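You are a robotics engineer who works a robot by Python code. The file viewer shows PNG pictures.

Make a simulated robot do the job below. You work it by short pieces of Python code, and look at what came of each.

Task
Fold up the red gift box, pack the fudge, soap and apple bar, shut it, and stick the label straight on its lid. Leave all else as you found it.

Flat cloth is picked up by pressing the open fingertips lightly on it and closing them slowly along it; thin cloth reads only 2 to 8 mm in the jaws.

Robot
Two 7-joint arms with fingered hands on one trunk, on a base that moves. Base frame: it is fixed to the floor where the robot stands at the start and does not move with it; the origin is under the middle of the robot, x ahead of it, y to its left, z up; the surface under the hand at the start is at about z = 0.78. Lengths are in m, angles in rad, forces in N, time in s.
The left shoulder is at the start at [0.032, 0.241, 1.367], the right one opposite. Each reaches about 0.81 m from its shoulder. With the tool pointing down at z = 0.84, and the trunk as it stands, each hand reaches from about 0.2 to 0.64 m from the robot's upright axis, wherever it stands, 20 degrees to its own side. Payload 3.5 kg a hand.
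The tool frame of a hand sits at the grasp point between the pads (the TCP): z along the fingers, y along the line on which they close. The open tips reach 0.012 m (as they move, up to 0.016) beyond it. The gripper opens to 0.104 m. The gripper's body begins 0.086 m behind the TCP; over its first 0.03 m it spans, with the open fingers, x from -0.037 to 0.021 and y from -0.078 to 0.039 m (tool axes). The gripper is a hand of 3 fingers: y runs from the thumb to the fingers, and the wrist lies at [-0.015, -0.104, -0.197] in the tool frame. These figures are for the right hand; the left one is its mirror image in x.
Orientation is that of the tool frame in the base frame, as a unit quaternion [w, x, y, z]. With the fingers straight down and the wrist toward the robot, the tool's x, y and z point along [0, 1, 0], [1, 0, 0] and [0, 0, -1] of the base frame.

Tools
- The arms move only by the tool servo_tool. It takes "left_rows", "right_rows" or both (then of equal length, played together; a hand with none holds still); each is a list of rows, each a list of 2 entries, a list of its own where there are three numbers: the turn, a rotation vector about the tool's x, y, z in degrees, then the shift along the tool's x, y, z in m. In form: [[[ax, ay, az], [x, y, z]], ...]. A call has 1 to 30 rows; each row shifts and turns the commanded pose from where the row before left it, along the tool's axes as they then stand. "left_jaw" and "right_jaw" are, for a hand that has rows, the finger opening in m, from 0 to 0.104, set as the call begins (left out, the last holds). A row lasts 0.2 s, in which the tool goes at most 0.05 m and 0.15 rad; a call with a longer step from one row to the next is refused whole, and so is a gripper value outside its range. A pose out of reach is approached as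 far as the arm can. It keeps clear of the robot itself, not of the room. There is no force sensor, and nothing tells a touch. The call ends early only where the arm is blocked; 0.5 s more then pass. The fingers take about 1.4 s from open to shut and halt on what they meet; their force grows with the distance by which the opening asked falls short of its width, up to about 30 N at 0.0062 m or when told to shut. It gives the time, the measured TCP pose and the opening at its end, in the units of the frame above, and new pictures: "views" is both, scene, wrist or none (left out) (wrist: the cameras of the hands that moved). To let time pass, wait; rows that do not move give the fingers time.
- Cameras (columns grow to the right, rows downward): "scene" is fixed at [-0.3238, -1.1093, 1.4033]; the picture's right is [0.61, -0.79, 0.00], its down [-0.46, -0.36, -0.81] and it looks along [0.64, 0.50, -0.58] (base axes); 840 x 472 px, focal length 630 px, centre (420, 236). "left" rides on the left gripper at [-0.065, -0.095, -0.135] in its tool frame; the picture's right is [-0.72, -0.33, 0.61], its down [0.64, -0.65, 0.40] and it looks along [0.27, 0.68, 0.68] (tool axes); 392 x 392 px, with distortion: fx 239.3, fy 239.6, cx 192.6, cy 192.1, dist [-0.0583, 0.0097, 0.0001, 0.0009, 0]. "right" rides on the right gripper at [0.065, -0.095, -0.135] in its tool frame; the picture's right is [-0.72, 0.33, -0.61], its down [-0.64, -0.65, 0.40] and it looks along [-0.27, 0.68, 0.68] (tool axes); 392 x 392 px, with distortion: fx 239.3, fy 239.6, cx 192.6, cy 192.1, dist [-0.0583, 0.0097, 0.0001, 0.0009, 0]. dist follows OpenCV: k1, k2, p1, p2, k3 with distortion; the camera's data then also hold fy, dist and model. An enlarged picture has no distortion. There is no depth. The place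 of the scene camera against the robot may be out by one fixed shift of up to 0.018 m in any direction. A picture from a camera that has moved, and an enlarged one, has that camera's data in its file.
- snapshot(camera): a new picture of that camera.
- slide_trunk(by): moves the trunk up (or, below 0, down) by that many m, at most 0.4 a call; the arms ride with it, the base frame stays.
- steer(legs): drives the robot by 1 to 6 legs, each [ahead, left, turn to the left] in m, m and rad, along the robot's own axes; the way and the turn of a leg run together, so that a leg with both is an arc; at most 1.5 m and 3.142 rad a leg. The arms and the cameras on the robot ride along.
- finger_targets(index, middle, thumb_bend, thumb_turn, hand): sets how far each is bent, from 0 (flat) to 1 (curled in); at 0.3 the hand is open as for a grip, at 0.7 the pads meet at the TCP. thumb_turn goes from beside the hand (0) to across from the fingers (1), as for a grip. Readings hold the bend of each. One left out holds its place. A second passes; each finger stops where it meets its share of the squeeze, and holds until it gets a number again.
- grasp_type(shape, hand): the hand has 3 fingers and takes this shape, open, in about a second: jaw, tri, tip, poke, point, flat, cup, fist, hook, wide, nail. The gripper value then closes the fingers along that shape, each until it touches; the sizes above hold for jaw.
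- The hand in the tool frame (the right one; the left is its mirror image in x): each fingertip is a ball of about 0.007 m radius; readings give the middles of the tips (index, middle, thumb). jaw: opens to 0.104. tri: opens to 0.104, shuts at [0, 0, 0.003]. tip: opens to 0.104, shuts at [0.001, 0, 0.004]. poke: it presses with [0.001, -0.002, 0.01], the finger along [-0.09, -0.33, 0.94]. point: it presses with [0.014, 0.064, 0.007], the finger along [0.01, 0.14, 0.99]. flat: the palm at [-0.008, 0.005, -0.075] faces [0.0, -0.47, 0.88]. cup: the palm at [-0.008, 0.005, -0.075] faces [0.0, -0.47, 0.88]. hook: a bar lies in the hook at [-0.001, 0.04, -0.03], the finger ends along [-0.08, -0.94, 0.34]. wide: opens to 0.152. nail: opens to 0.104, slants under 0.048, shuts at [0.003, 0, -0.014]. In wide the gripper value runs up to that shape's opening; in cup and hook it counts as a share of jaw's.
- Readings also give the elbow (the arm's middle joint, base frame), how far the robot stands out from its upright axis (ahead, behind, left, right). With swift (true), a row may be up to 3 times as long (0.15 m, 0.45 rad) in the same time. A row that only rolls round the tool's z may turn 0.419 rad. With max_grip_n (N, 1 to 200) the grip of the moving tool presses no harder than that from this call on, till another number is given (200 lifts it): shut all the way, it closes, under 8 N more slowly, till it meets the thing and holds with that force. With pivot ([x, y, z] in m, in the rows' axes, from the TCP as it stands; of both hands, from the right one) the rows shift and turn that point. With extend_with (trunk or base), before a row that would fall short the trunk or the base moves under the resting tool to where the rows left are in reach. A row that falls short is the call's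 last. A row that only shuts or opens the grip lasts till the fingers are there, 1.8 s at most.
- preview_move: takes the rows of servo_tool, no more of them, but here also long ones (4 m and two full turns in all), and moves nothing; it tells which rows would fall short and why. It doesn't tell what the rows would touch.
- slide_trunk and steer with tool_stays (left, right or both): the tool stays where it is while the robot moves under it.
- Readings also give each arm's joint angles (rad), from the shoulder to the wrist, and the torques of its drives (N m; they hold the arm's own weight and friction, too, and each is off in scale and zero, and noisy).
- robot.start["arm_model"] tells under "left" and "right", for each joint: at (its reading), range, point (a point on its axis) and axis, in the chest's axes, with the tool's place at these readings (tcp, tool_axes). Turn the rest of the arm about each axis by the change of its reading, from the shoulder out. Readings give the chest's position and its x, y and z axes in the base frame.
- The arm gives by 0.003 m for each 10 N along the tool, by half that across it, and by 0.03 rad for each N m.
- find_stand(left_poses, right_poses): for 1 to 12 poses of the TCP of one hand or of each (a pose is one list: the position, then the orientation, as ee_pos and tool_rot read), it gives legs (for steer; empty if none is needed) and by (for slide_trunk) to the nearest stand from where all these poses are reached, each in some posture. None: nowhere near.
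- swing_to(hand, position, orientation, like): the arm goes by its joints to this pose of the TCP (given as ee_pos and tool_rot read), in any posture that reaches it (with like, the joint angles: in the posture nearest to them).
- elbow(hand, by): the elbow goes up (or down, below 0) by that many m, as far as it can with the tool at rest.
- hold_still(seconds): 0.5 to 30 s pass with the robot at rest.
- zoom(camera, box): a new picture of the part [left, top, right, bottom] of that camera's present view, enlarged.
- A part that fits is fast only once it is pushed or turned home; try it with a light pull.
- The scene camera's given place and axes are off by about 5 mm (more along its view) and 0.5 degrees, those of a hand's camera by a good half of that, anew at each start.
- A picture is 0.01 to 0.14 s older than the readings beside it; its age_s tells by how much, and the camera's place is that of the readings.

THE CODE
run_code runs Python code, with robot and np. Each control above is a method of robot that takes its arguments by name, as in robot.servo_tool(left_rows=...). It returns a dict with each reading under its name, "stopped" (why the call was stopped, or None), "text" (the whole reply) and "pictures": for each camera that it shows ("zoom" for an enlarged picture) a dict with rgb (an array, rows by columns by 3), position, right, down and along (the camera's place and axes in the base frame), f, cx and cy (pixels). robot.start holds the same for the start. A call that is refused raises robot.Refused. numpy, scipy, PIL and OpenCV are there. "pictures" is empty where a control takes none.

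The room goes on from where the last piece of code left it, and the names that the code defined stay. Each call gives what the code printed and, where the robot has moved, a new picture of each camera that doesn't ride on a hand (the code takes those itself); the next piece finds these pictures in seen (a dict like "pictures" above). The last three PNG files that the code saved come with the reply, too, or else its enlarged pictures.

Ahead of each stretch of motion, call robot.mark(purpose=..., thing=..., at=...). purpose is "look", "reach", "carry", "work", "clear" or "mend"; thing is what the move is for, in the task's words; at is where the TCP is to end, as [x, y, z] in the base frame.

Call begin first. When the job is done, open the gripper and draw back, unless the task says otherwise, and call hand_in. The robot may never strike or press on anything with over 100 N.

Request:
begin()

```text
The code runs in /workdir/runs/start0.
t: 0.0
left_ee_pos: [0.344, -0.0485, 0.9815]
left_tool_rot: [0.0, 0.708, 0.707, 0.0]
left_grip_width: 0.1036
left_shape: jaw
left_bend: [0.3, 0.3, 0.3, 0.97]
left_fingertips: [[-0.0068, 0.0585, 0.0031], [0.011, 0.0589, 0.0041], [-0.0006, -0.0584, 0.002]]
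left_joint angles: [0.251, -0.066, -1.011, 1.871, -0.396, -1.679, 0.915]
left_joint torques: [5.94, -5.03, 0.77, 4.47, -0.38, 0.45, 0.09]
left_elbow: [0.1105, 0.1948, 1.0796]
right_ee_pos: [0.371, -0.4587, 0.9552]
right_tool_rot: [0.001, 0.708, 0.707, -0.001]
right_grip_width: 0.1037
right_shape: jaw
right_bend: [0.3, 0.3, 0.3, 0.97]
right_fingertips: [[0.0056, 0.058, 0.0038], [-0.0103, 0.059, 0.0037], [-0.0005, -0.0592, 0.0022]]
right_joint angles: [-0.286, 0.721, 0.3, 1.852, 0.787, -1.012, -0.035]
right_joint torques: [3.41, 7.39, 3.84, 4.74, 0.12, 0.57, 0.19]
right_elbow: [-0.0112, -0.444, 1.1503]
trunk travel left (down, up): [-0.462, 0.292]
robot x, y, heading: [-0.0012, -0.0023, 0.003]
stands out: [0.448, 0.24, 0.301, 0.53]
chest position: [0.0124, 0.0, 1.3684]
chest axes: [[0.9994, 0.0, -0.0346], [0.0, 1.0, 0.0], [0.0346, 0.0, 0.9994]]
at 0 s; pictures: scene
```

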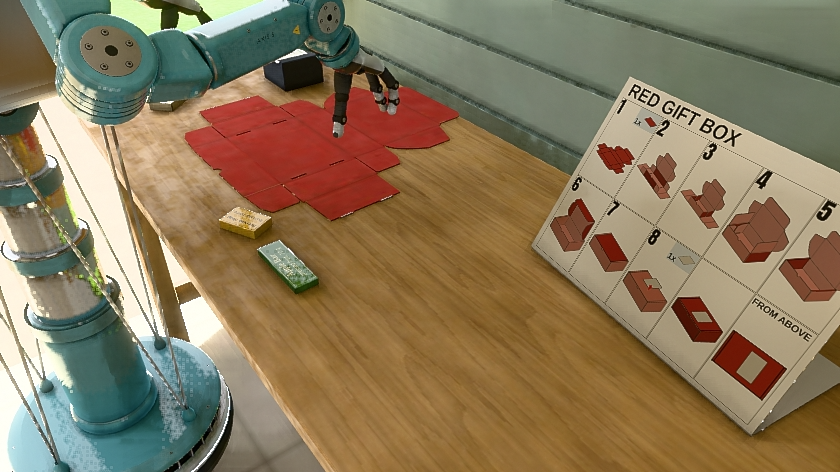

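```python
from PIL import Image
import pickle
print(robot.start.keys())
print(robot.start['arm_model'])
def save(p,name):
    Image.fromarray(p['rgb']).save(name)
z=robot.zoom(camera='scene',box=[520,60,840,440])
p=z['pictures']['zoom']; print(p['rgb'].shape,{k:v for k,v in p.items() if k!='rgb'}); save(p,'card.png')
z=robot.zoom(camera='scene',box=[160,50,480,230])
p=z['pictures']['zoom']; print(p['rgb'].shape,{k:v for k,v in p.items() if k!='rgb'}); save(p,'blank.png')
a=robot.snapshot(camera='left')['pictures']['left']; b=robot.snapshot(camera='right')['pictures']['right']
Image.fromarray(np.hstack([a['rgb'],b['rgb']])).resize((1568,784)).save('wr.png')
print({k:v for k,v in a.items() if k!='rgb'})
```

```text
dict_keys(['stopped', 'text', 't', 'left_ee_pos', 'left_tool_rot', 'left_grip_width', 'left_shape', 'left_bend', 'left_fingertips', 'left_joint angles', 'left_joint torques', 'left_elbow', 'right_ee_pos', 'right_tool_rot', 'right_grip_width', 'right_shape', 'right_bend', 'right_fingertips', 'right_joint angles', 'right_joint torques', 'right_elbow', 'trunk travel left (down, up)', 'robot x, y, heading', 'stands out', 'chest position', 'chest axes', 'pictures', 'arm_model'])
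{'left': {'at': [0.25185, -0.0672, -1.01072, 1.87152, -0.39706, -1.67848, 0.9142], 'range': [[-1.15192, 2.96706], [-0.40143, 2.56563], [-2.56563, 2.56563], [0.03491, 2.51327], [-2.86234, 2.86234], [-2.00713, 2.00713], [-3.00197, 3.00197]], 'point': [[0.02, 0.1735, 0.0], [0.02, 0.2405, 0.0], [0.0425, 0.2344, -0.0874], [0.1094, 0.196, -0.286], [0.1565, 0.1168, -0.2695], [0.233, -0.0323, -0.1814], [0.2676, -0.0323, -0.2242]], 'axis': [[0.0, -1.0, 0.0], [0.9684, 0.0, 0.2492], [-0.2487, 0.0671, 0.9663], [-0.8293, -0.5301, -0.1766], [-0.4043, 0.7875, -0.4653], [-0.6157, -0.6105, -0.4983], [-0.6291, -0.0001, 0.7773]], 'slides': [False, False, False, False, False, False, False], 'tcp': [0.3442, -0.0474, -0.3749], 'tool_axes': [[-0.0001, 1.0, 0.0], [0.9994, 0.0001, 0.0346], [0.0346, 0.0, -0.9994]]}, 'right': {'at': [-0.28658, 0.72082, 0.2995, 1.85232, 0.78662, -1.01177, -0.03456], 'range': [[-1.15192, 2.96706], [-0.40143, 2.56563], [-2.56563, 2.56563], [0.03491, 2.51327], [-2.86234, 2.86234], [-2.00713, 2.00713], [-3.00197, 3.00197]], 'point': [[0.02, -0.1735, 0.0], [0.02, -0.2405, 0.0], [0.0008, -0.3002, -0.0652], [-0.0161, -0.4459, -0.2197], [0.0742, -0.4686, -0.2296], [0.262, -0.4741, -0.2068], [0.2966, -0.4742, -0.2496]], 'axis': [[0.0, -1.0, 0.0], [-0.9592, 0.0, 0.2827], [-0.2124, -0.66, -0.7206], [-0.1047, -0.7179, 0.6883], [0.9923, -0.0295, 0.1202], [-0.0272, -0.9994, -0.0204], [0.6287, -0.0012, -0.7777]], 'slides': [False, False, False, False, False, False, False], 'tcp': [0.3731, -0.4593, -0.4004], 'tool_axes': [[0.0004, 1.0, -0.0013], [0.9994, -0.0003, 0.0341], [0.0341, -0.0013, -0.9994]]}}
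(472, 840, 3) {'position': array([-0.3238, -1.1093,  1.4033]), 'right': array([ 0.6115, -0.7912,  0.    ]), 'down': array([-0.4606, -0.356 , -0.8131]), 'along': array([ 0.6434,  0.4972, -0.5821]), 'f': 782.6, 'cx': 318.3, 'cy': 218.6, 'age_s': 0.033}
(472, 840, 3) {'position': array([-0.3238, -1.1093,  1.4033]), 'right': array([ 0.6115, -0.7912,  0.    ]), 'down': array([-0.4606, -0.356 , -0.8131]), 'along': array([ 0.6434,  0.4972, -0.5821]), 'f': 1652.1, 'cx': 682.2, 'cy': 487.7, 'age_s': 0.033}
{'position': array([ 0.2495, -0.1112,  1.1157]), 'right': array([-0.3251, -0.7212, -0.6117]), 'down': array([-0.6534,  0.639 , -0.4059]), 'along': array([ 0.6837,  0.2677, -0.679 ]), 'f': 239.3, 'cx': 192.6, 'cy': 192.1, 'fy': 239.6, 'dist': array([-0.0583,  0.0097,  0.0001,  0.0009,  0.    ]), 'model': 'radial', 'age_s': 0.018}
at 0 s; pictures: card.png, blank.png, wr.png
```

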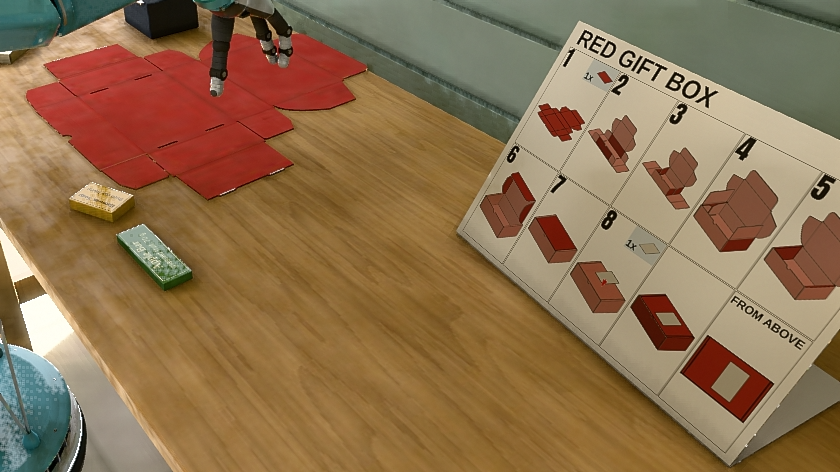

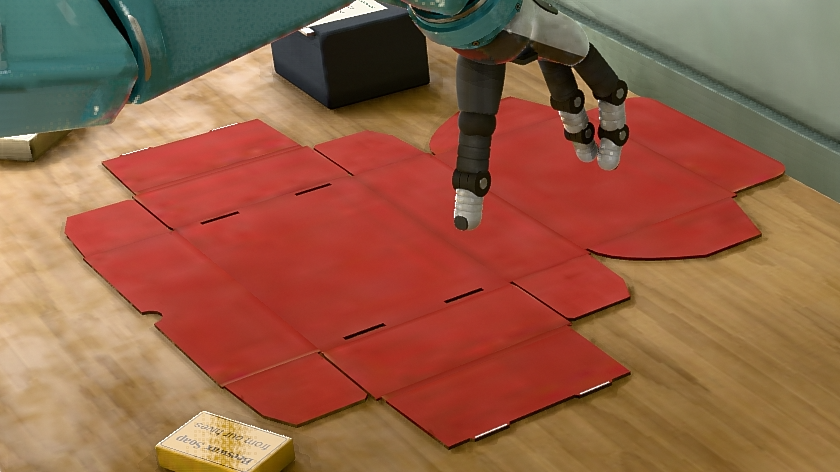

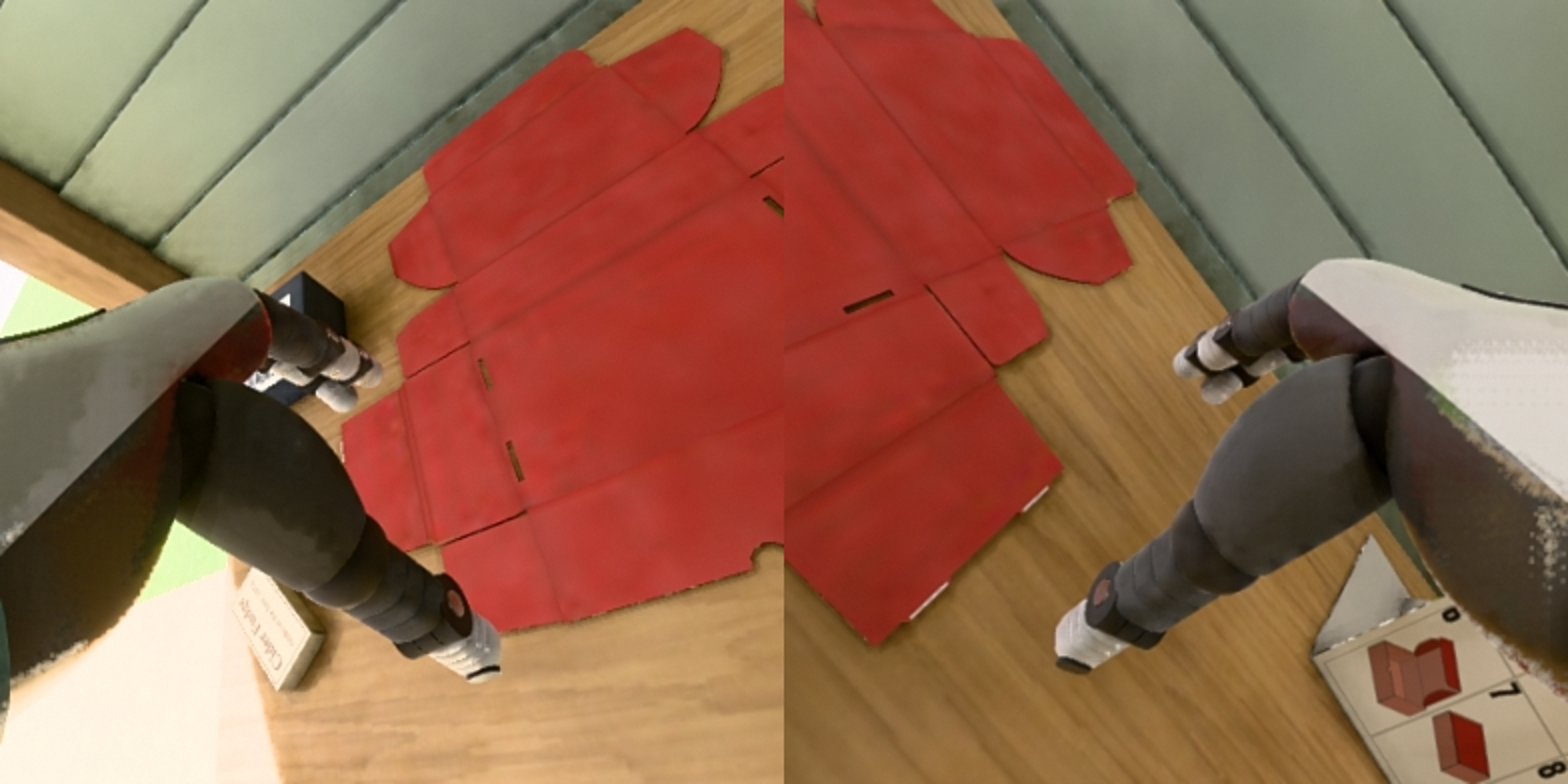

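```python
def zs(box,name=None,cam='scene'):
    p=robot.zoom(camera=cam,box=box)['pictures']['zoom']
    if name: save(p,name)
    return p
zs([580,100,740,190+0],'c1.png')
zs([660,160,840,310],'c2.png')
zs([530,175,700,320],'c3.png')
```

```text
at 0 s; pictures: c1.png, c2.png, c3.png
```

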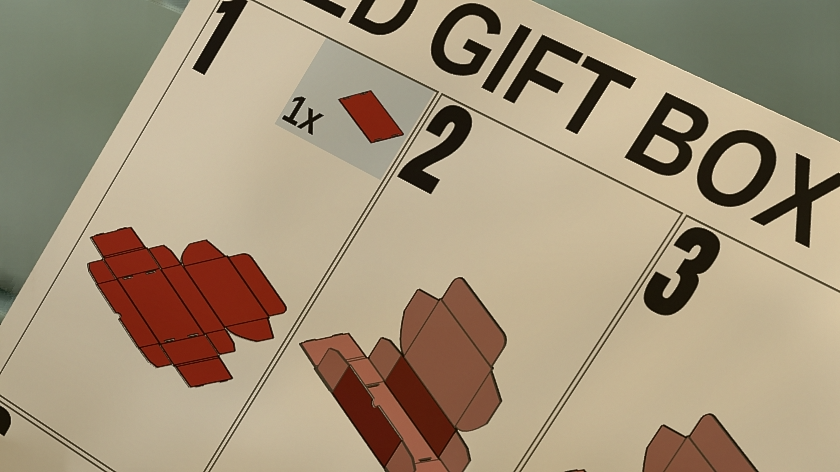

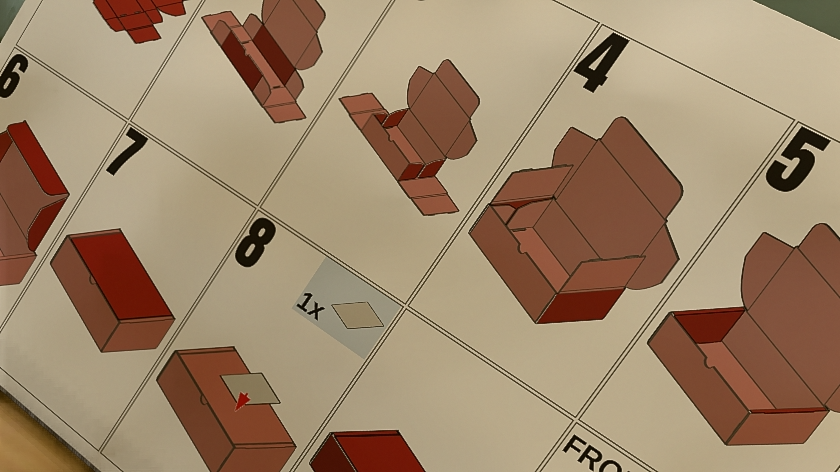

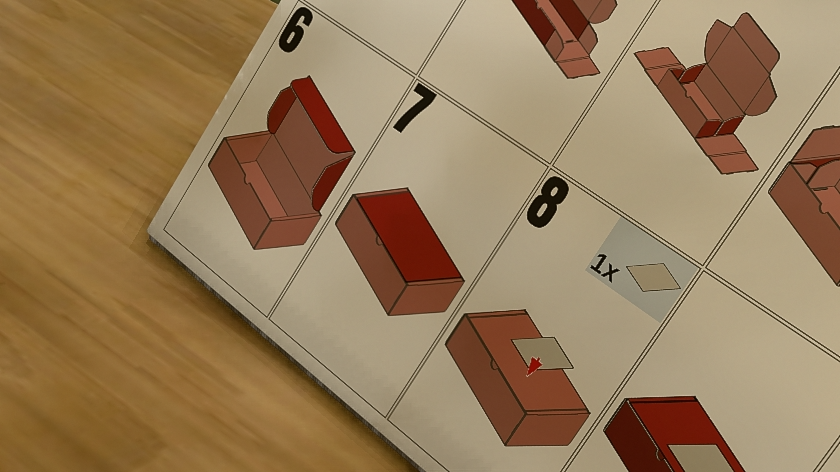

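```python
zs([660,280,810,410],'c1.png')
zs([220,20,360,100],'c2.png')
zs([200,195,340,305],'c3.png')
```

```text
at 0 s; pictures: c1.png, c2.png, c3.png
```

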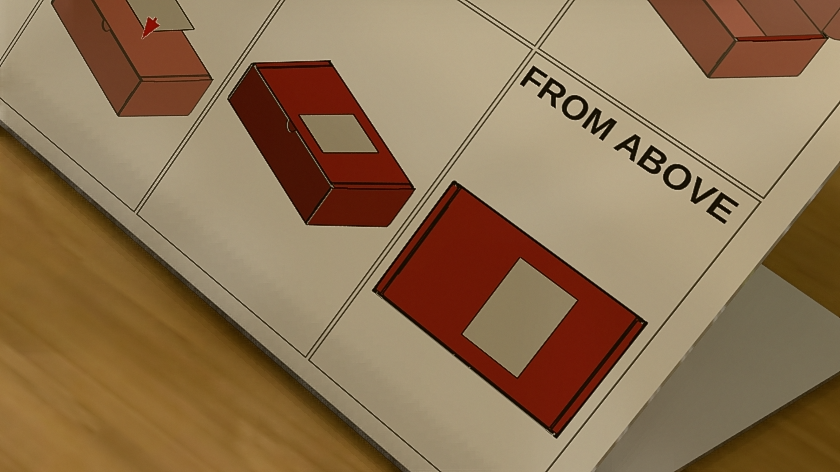

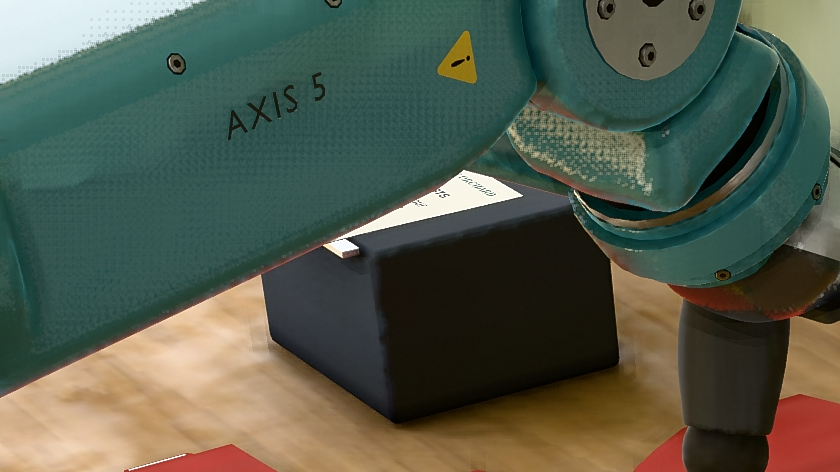

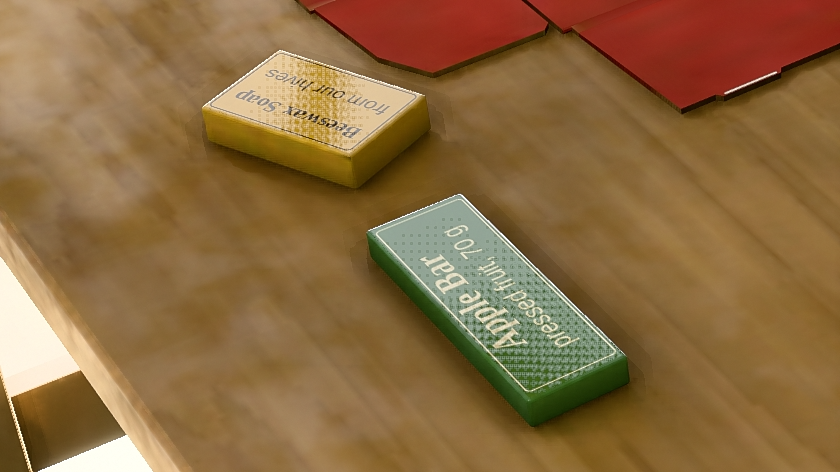

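```python
zs([620,140,760,240],'c1.png')
zs([700,190,840,310],'c2.png')
zs([80,0,300,130],'c3.png')
```

```text
at 0 s; pictures: c1.png, c2.png, c3.png
```

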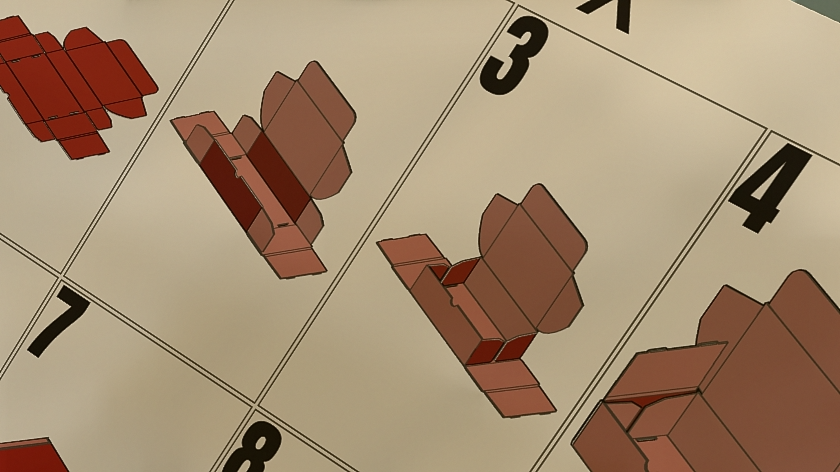

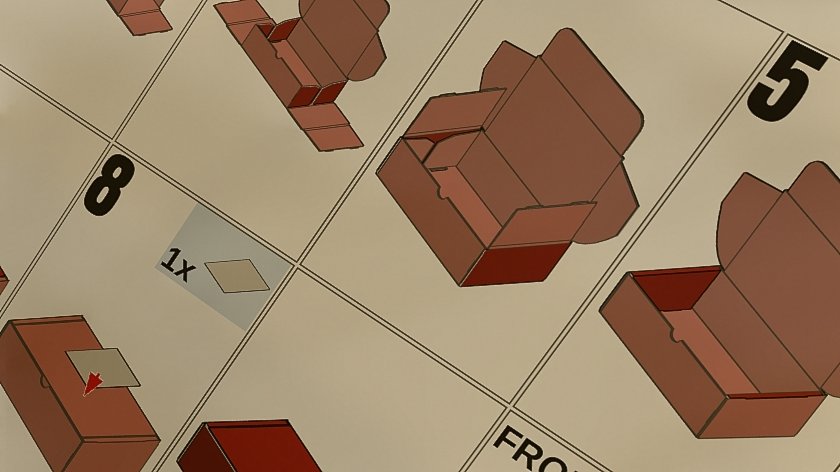

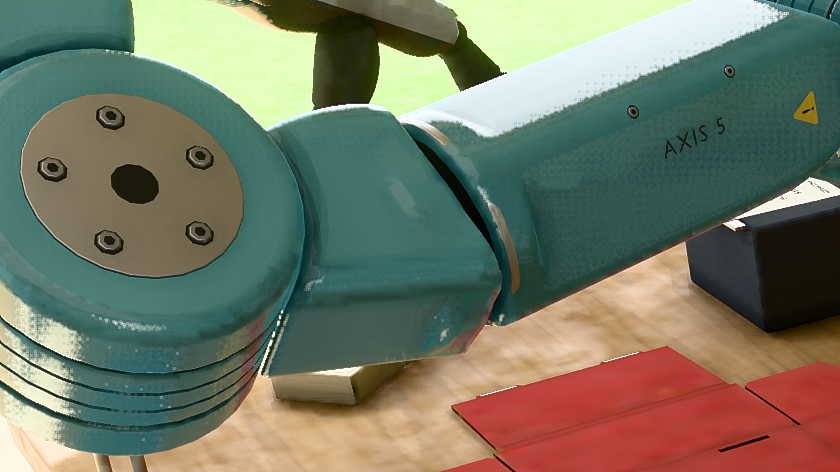

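```python
import cv2
from scipy.spatial.transform import Rotation as Rot
def proj(p,P):
    P=np.asarray(P,float); d=P-p['position']
    x=d@p['right']; y=d@p['down']; z=d@p['along']
    xn=x/z; yn=y/z
    if p.get('dist') is not None:
        k1,k2,p1,p2,k3=p['dist']; r2=xn*xn+yn*yn
        f=1+k1*r2+k2*r2*r2+k3*r2**3
        xn,yn=xn*f+2*p1*xn*yn+p2*(r2+2*xn*xn), yn*f+p1*(r2+2*yn*yn)+2*p2*xn*yn
    u=p['f']*xn+p['cx']; v=p.get('fy',p['f'])*yn+p['cy']
    u=np.where(z>0,u,-1e4)
    return np.stack([u,v],-1)
def ray(p,u,v):
    xn=(u-p['cx'])/p['f']; yn=(v-p['cy'])/p.get('fy',p['f'])
    if p.get('dist') is not None:
        q=cv2.undistortPoints(np.array([[[xn,yn]]],float),np.eye(3),np.array(p['dist'],float))[0,0]; xn,yn=q
    d=xn*p['right']+yn*p['down']+p['along']; return d/np.linalg.norm(d)
def onz(p,u,v,z):
    d=ray(p,u,v); return p['position']+d*(z-p['position'][2])/d[2]
def tri(obs):
    A=np.zeros((3,3));b=np.zeros(3)
    for p,u,v in obs:
        d=ray(p,u,v);M=np.eye(3)-np.outer(d,d);A+=M;b+=M@p['position']
    X=np.linalg.solve(A,b)
    return X,[float(np.linalg.norm(np.cross(ray(p,u,v),X-p['position']))) for p,u,v in obs]
def ortho(p,xr,yr,z,res=0.0007,grid=0.05):
    xs=np.arange(xr[1],xr[0],-res); ys=np.arange(yr[1],yr[0],-res)
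    Y,X=np.meshgrid(ys,xs); P=np.stack([X,Y,np.full_like(X,z)],-1)
    uv=proj(p,P).astype(np.float32)
    im=cv2.remap(p['rgb'],uv[...,0],uv[...,1],cv2.INTER_CUBIC).copy()
    if grid:
        for gx in np.arange(np.ceil(xr[0]/grid)*grid,xr[1],grid):
            r=int(round((xr[1]-gx)/res)); ov=im.copy(); cv2.line(ov,(0,r),(im.shape[1],r),(0,255,255),1); im=cv2.addWeighted(ov,.3,im,.7,0); cv2.putText(im,f'{gx:.2f}',(2,r-2),0,.4,(255,255,255),1)
        for gy in np.arange(np.ceil(yr[0]/grid)*grid,yr[1],grid):
            c=int(round((yr[1]-gy)/res)); ov=im.copy(); cv2.line(ov,(c,0),(c,im.shape[0]),(0,255,255),1); im=cv2.addWeighted(ov,.3,im,.7,0); cv2.putText(im,f'{gy:.2f}',(c+2,12),0,.4,(255,255,255),1)
    return im
S0=zs([130,40,490,240]); L0=a; R0=b
for n,p in (('oS',S0),('oL',L0),('oR',R0)):
    Image.fromarray(ortho(p,(0.15,0.85),(-0.6,0.25),0.78)).save(n+'.png')
```

```text
at 0 s; pictures: oS.png, oL.png, oR.png
```

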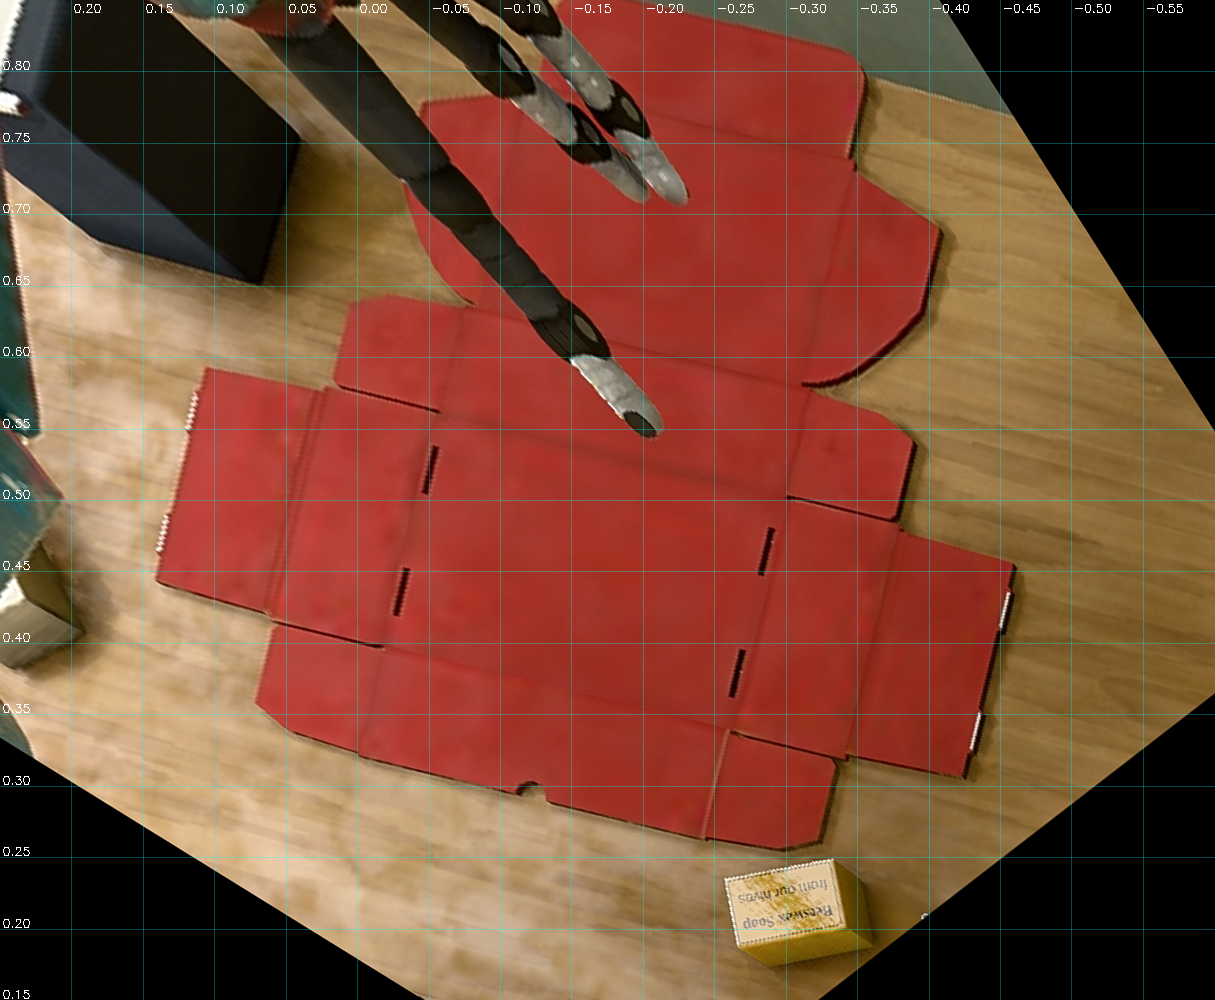

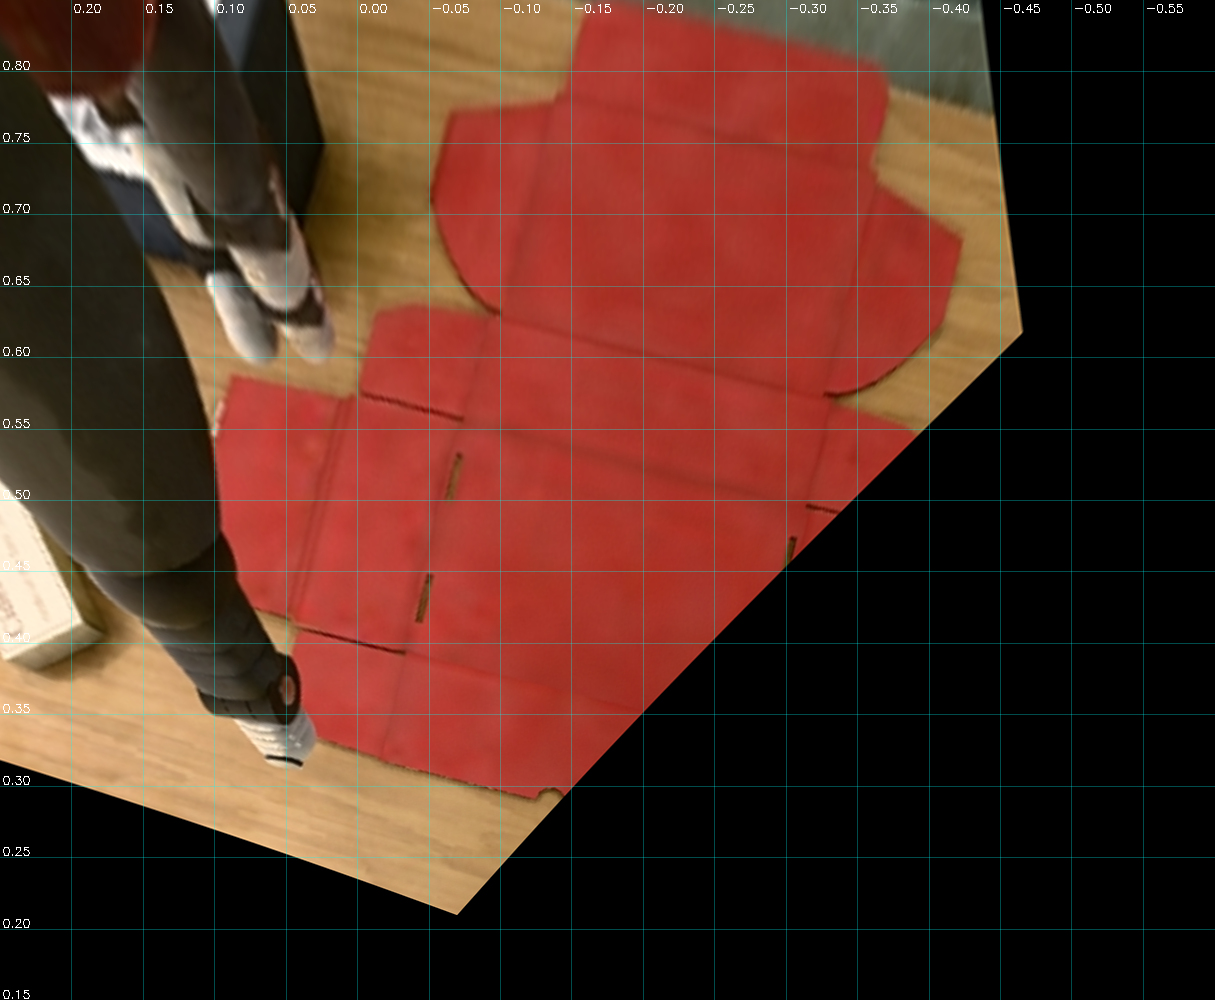

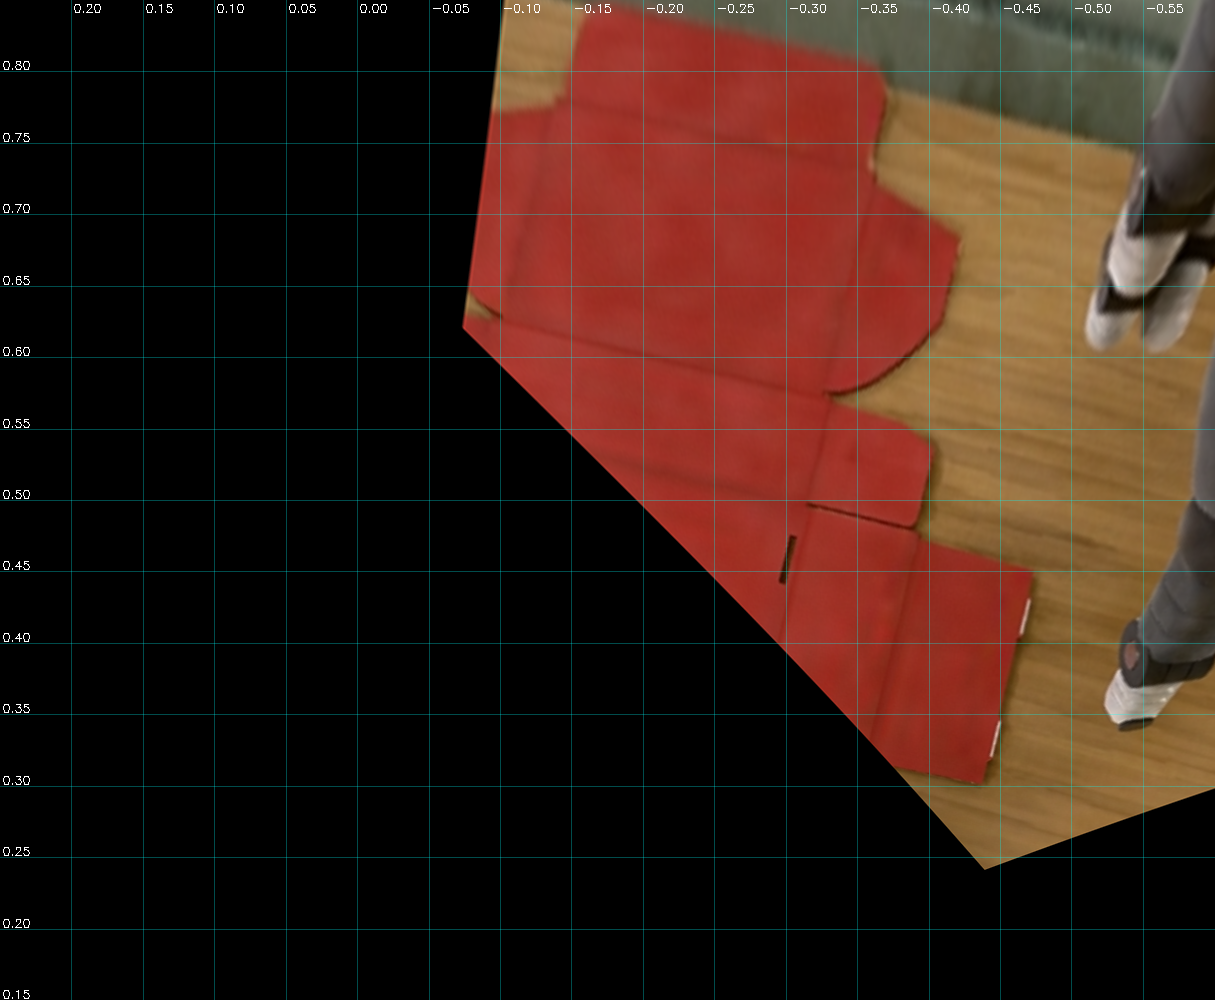

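```python
def mosaic(cam,box,n,m):
    l,t,r,b=box; out=[]
    for i in range(n):
        for j in range(m):
            out.append(zs([l+(r-l)*i/n,t+(b-t)*j/m,l+(r-l)*(i+1)/n,t+(b-t)*(j+1)/m],cam=cam))
    return out
p=zs([0,0,196,196],cam='left'); print(p['rgb'].shape,p['f'],p['cx'],p['cy'])
zs([170,110,310,215],'c1.png')
zs([260,150,410,235],'c2.png')
zs([350,80,480,180],'c3.png')
```

```text
(392, 392, 3) 446.4 385.6 383.9
at 0 s; pictures: c1.png, c2.png, c3.png
```

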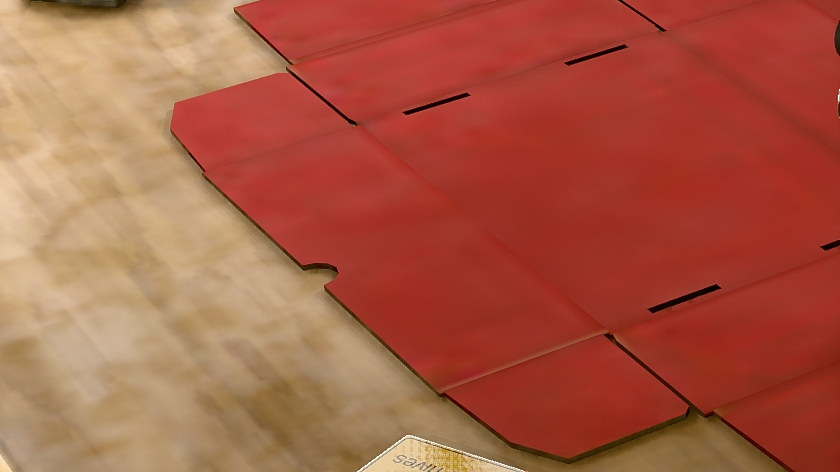

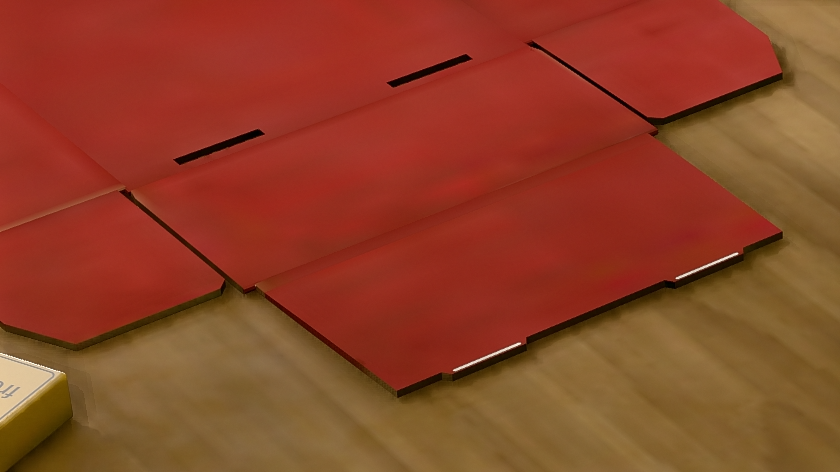

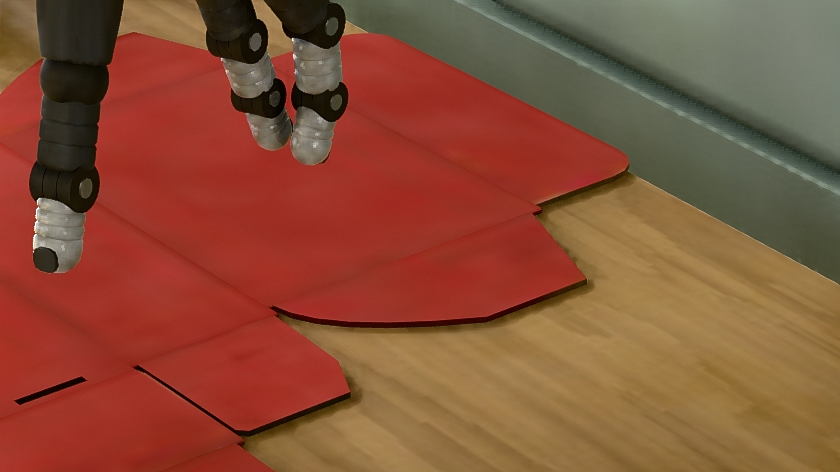

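```python
def tiles(cam,box,w,h):
    l,t,r,b=box; out=[]
    n=int(np.ceil((r-l)/w)); m=int(np.ceil((b-t)/h))
    for i in range(n):
        for j in range(m):
            x0=l+i*(r-l-w)/max(n-1,1); y0=t+j*(b-t-h)/max(m-1,1)
            out.append(zs([x0,y0,x0+w,y0+h],cam=cam))
    return out
def orthoF(ps,O,ang,xr,yr,z,res=0.0005,grid=0.02,shift=None):
    ca,sa=np.cos(ang),np.sin(ang)
    xs=np.arange(xr[1],xr[0],-res); ys=np.arange(yr[1],yr[0],-res)
    Y,X=np.meshgrid(ys,xs); P=np.stack([O[0]+ca*X-sa*Y,O[1]+sa*X+ca*Y,np.full_like(X,z)],-1)
    im=np.zeros(X.shape+(3,),np.uint8); best=np.zeros(X.shape)
    for p in ps:
        uv=proj(p,P).astype(np.float32); H,W=p['rgb'].shape[:2]
        m=np.minimum(np.minimum(uv[...,0],W-1-uv[...,0]),np.minimum(uv[...,1],H-1-uv[...,1]))
        k=m>best
        im[k]=cv2.remap(p['rgb'],uv[...,0],uv[...,1],cv2.INTER_CUBIC)[k]; best[k]=m[k]
    if grid:
        ov=im.copy()
        for gx in np.arange(np.ceil(xr[0]/grid)*grid,xr[1],grid):
            r=int(round((xr[1]-gx)/res)); cv2.line(ov,(0,r),(im.shape[1],r),(0,255,255),1)
        for gy in np.arange(np.ceil(yr[0]/grid)*grid,yr[1],grid):
            c=int(round((yr[1]-gy)/res)); cv2.line(ov,(c,0),(c,im.shape[0]),(0,255,255),1)
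        im=cv2.addWeighted(ov,.22,im,.78,0)
        for gx in np.arange(np.ceil(xr[0]/grid)*grid,xr[1],grid):
            r=int(round((xr[1]-gx)/res)); cv2.putText(im,f'{gx*1000:.0f}',(2,r-2),0,.38,(255,255,255),1)
        for gy in np.arange(np.ceil(yr[0]/grid)*grid,yr[1],grid):
            c=int(round((yr[1]-gy)/res)); cv2.putText(im,f'{gy*1000:.0f}',(c+2,12),0,.38,(255,255,255),1)
    return im
TL0=tiles('left',[90,0,392,360],85,95); TR0=tiles('right',[0,0,200,340],85,95); TS0=tiles('scene',[130,40,490,320],140,79)
O=np.array([0.445,-0.173]); ANG=np.radians(-13.5)
for n,ps in (('oS',TS0),('oL',TL0),('oR',TR0)):
    Image.fromarray(orthoF(ps,O+(np.array([0.005,0.014]) if n=='oS' else 0),ANG,(-0.2,0.42),(-0.33,0.33),0.783)).save(n+'.png')
```

```text
at 0 s; pictures: oS.png, oL.png, oR.png
```

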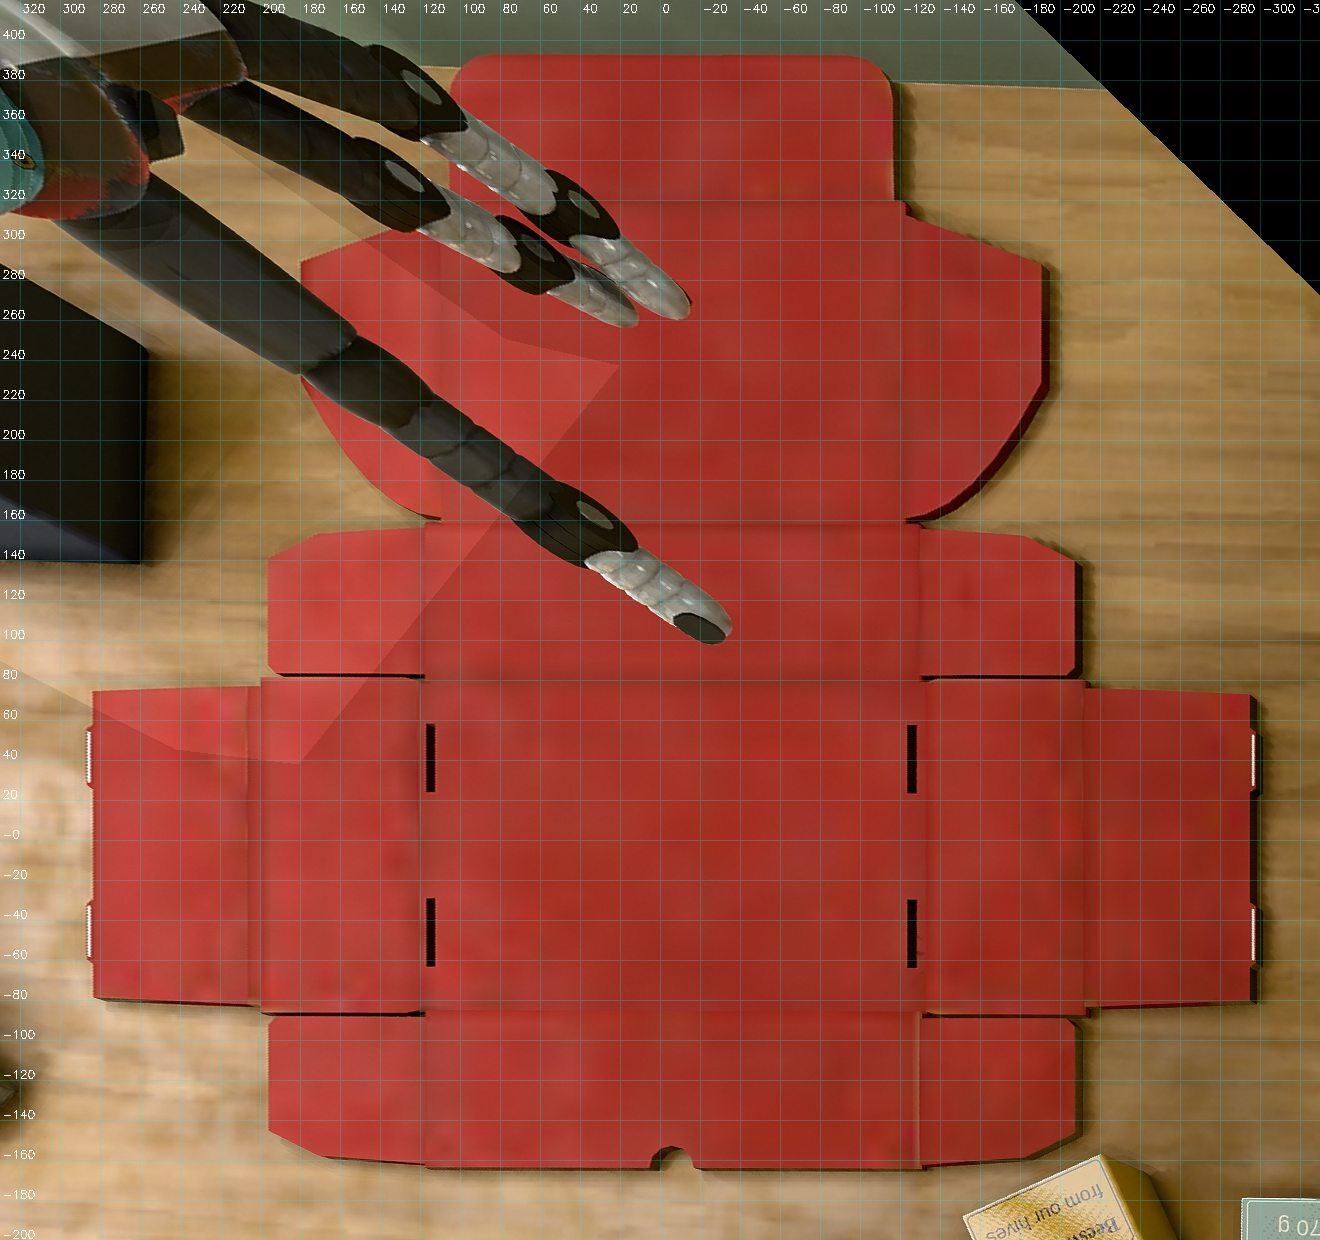

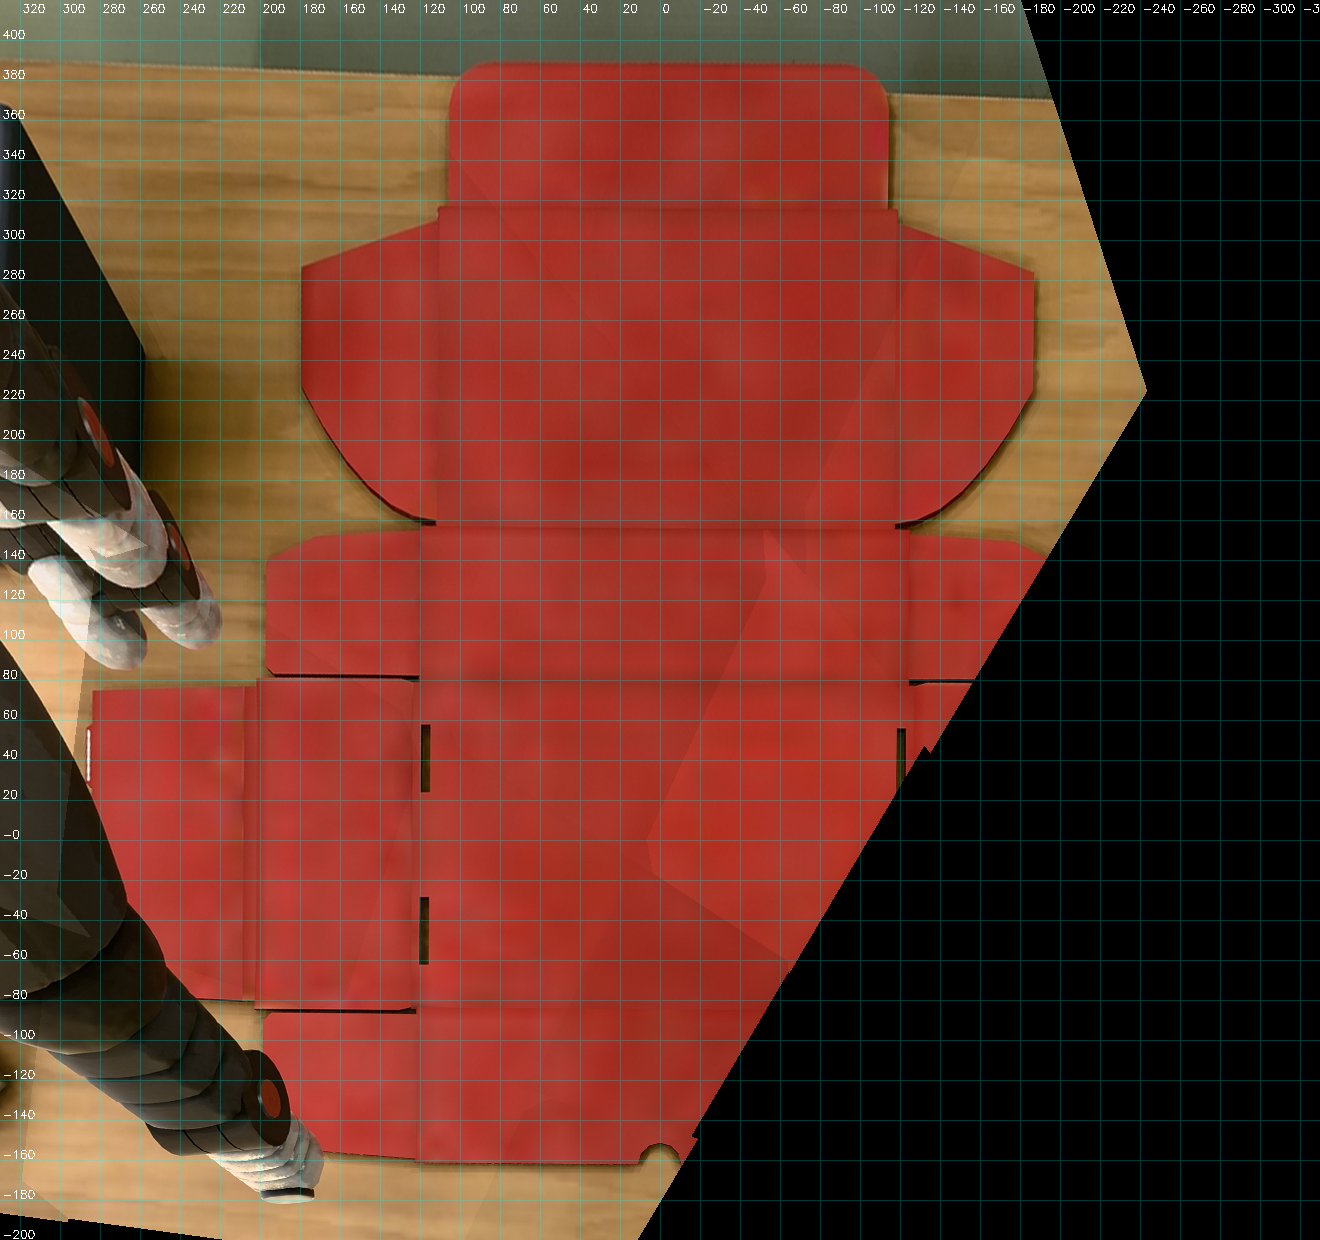

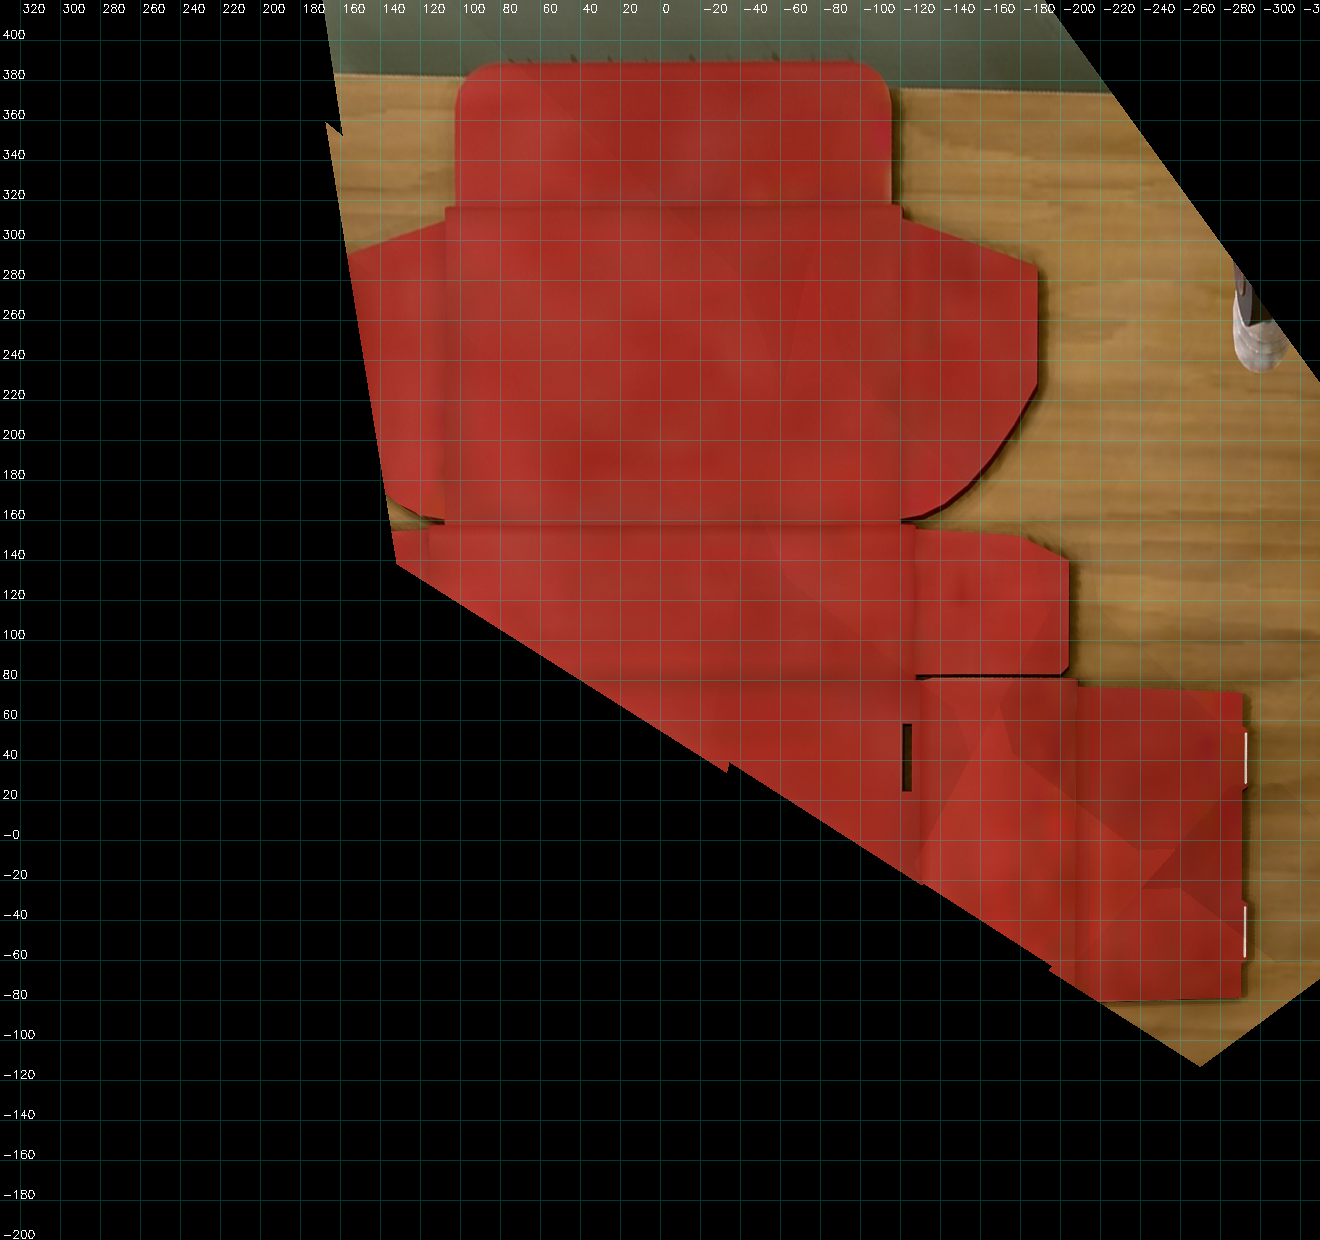

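```python
A=zs([205,285,270,350],cam='left')['rgb']; B=zs([140,150,205,215],cam='left')['rgb']; C=zs([120,280,185,345],cam='right')['rgb']; D=zs([185,150,250,215],cam='right')['rgb']
Image.fromarray(np.vstack([np.hstack([A,B]),np.hstack([C,D])])).resize((1176,1176)).save('c1.png')
zs([320,85,410,145],'c2.png')
zs([210,170,300,220],'c3.png')
```

```text
at 0 s; pictures: c1.png, c2.png, c3.png
```

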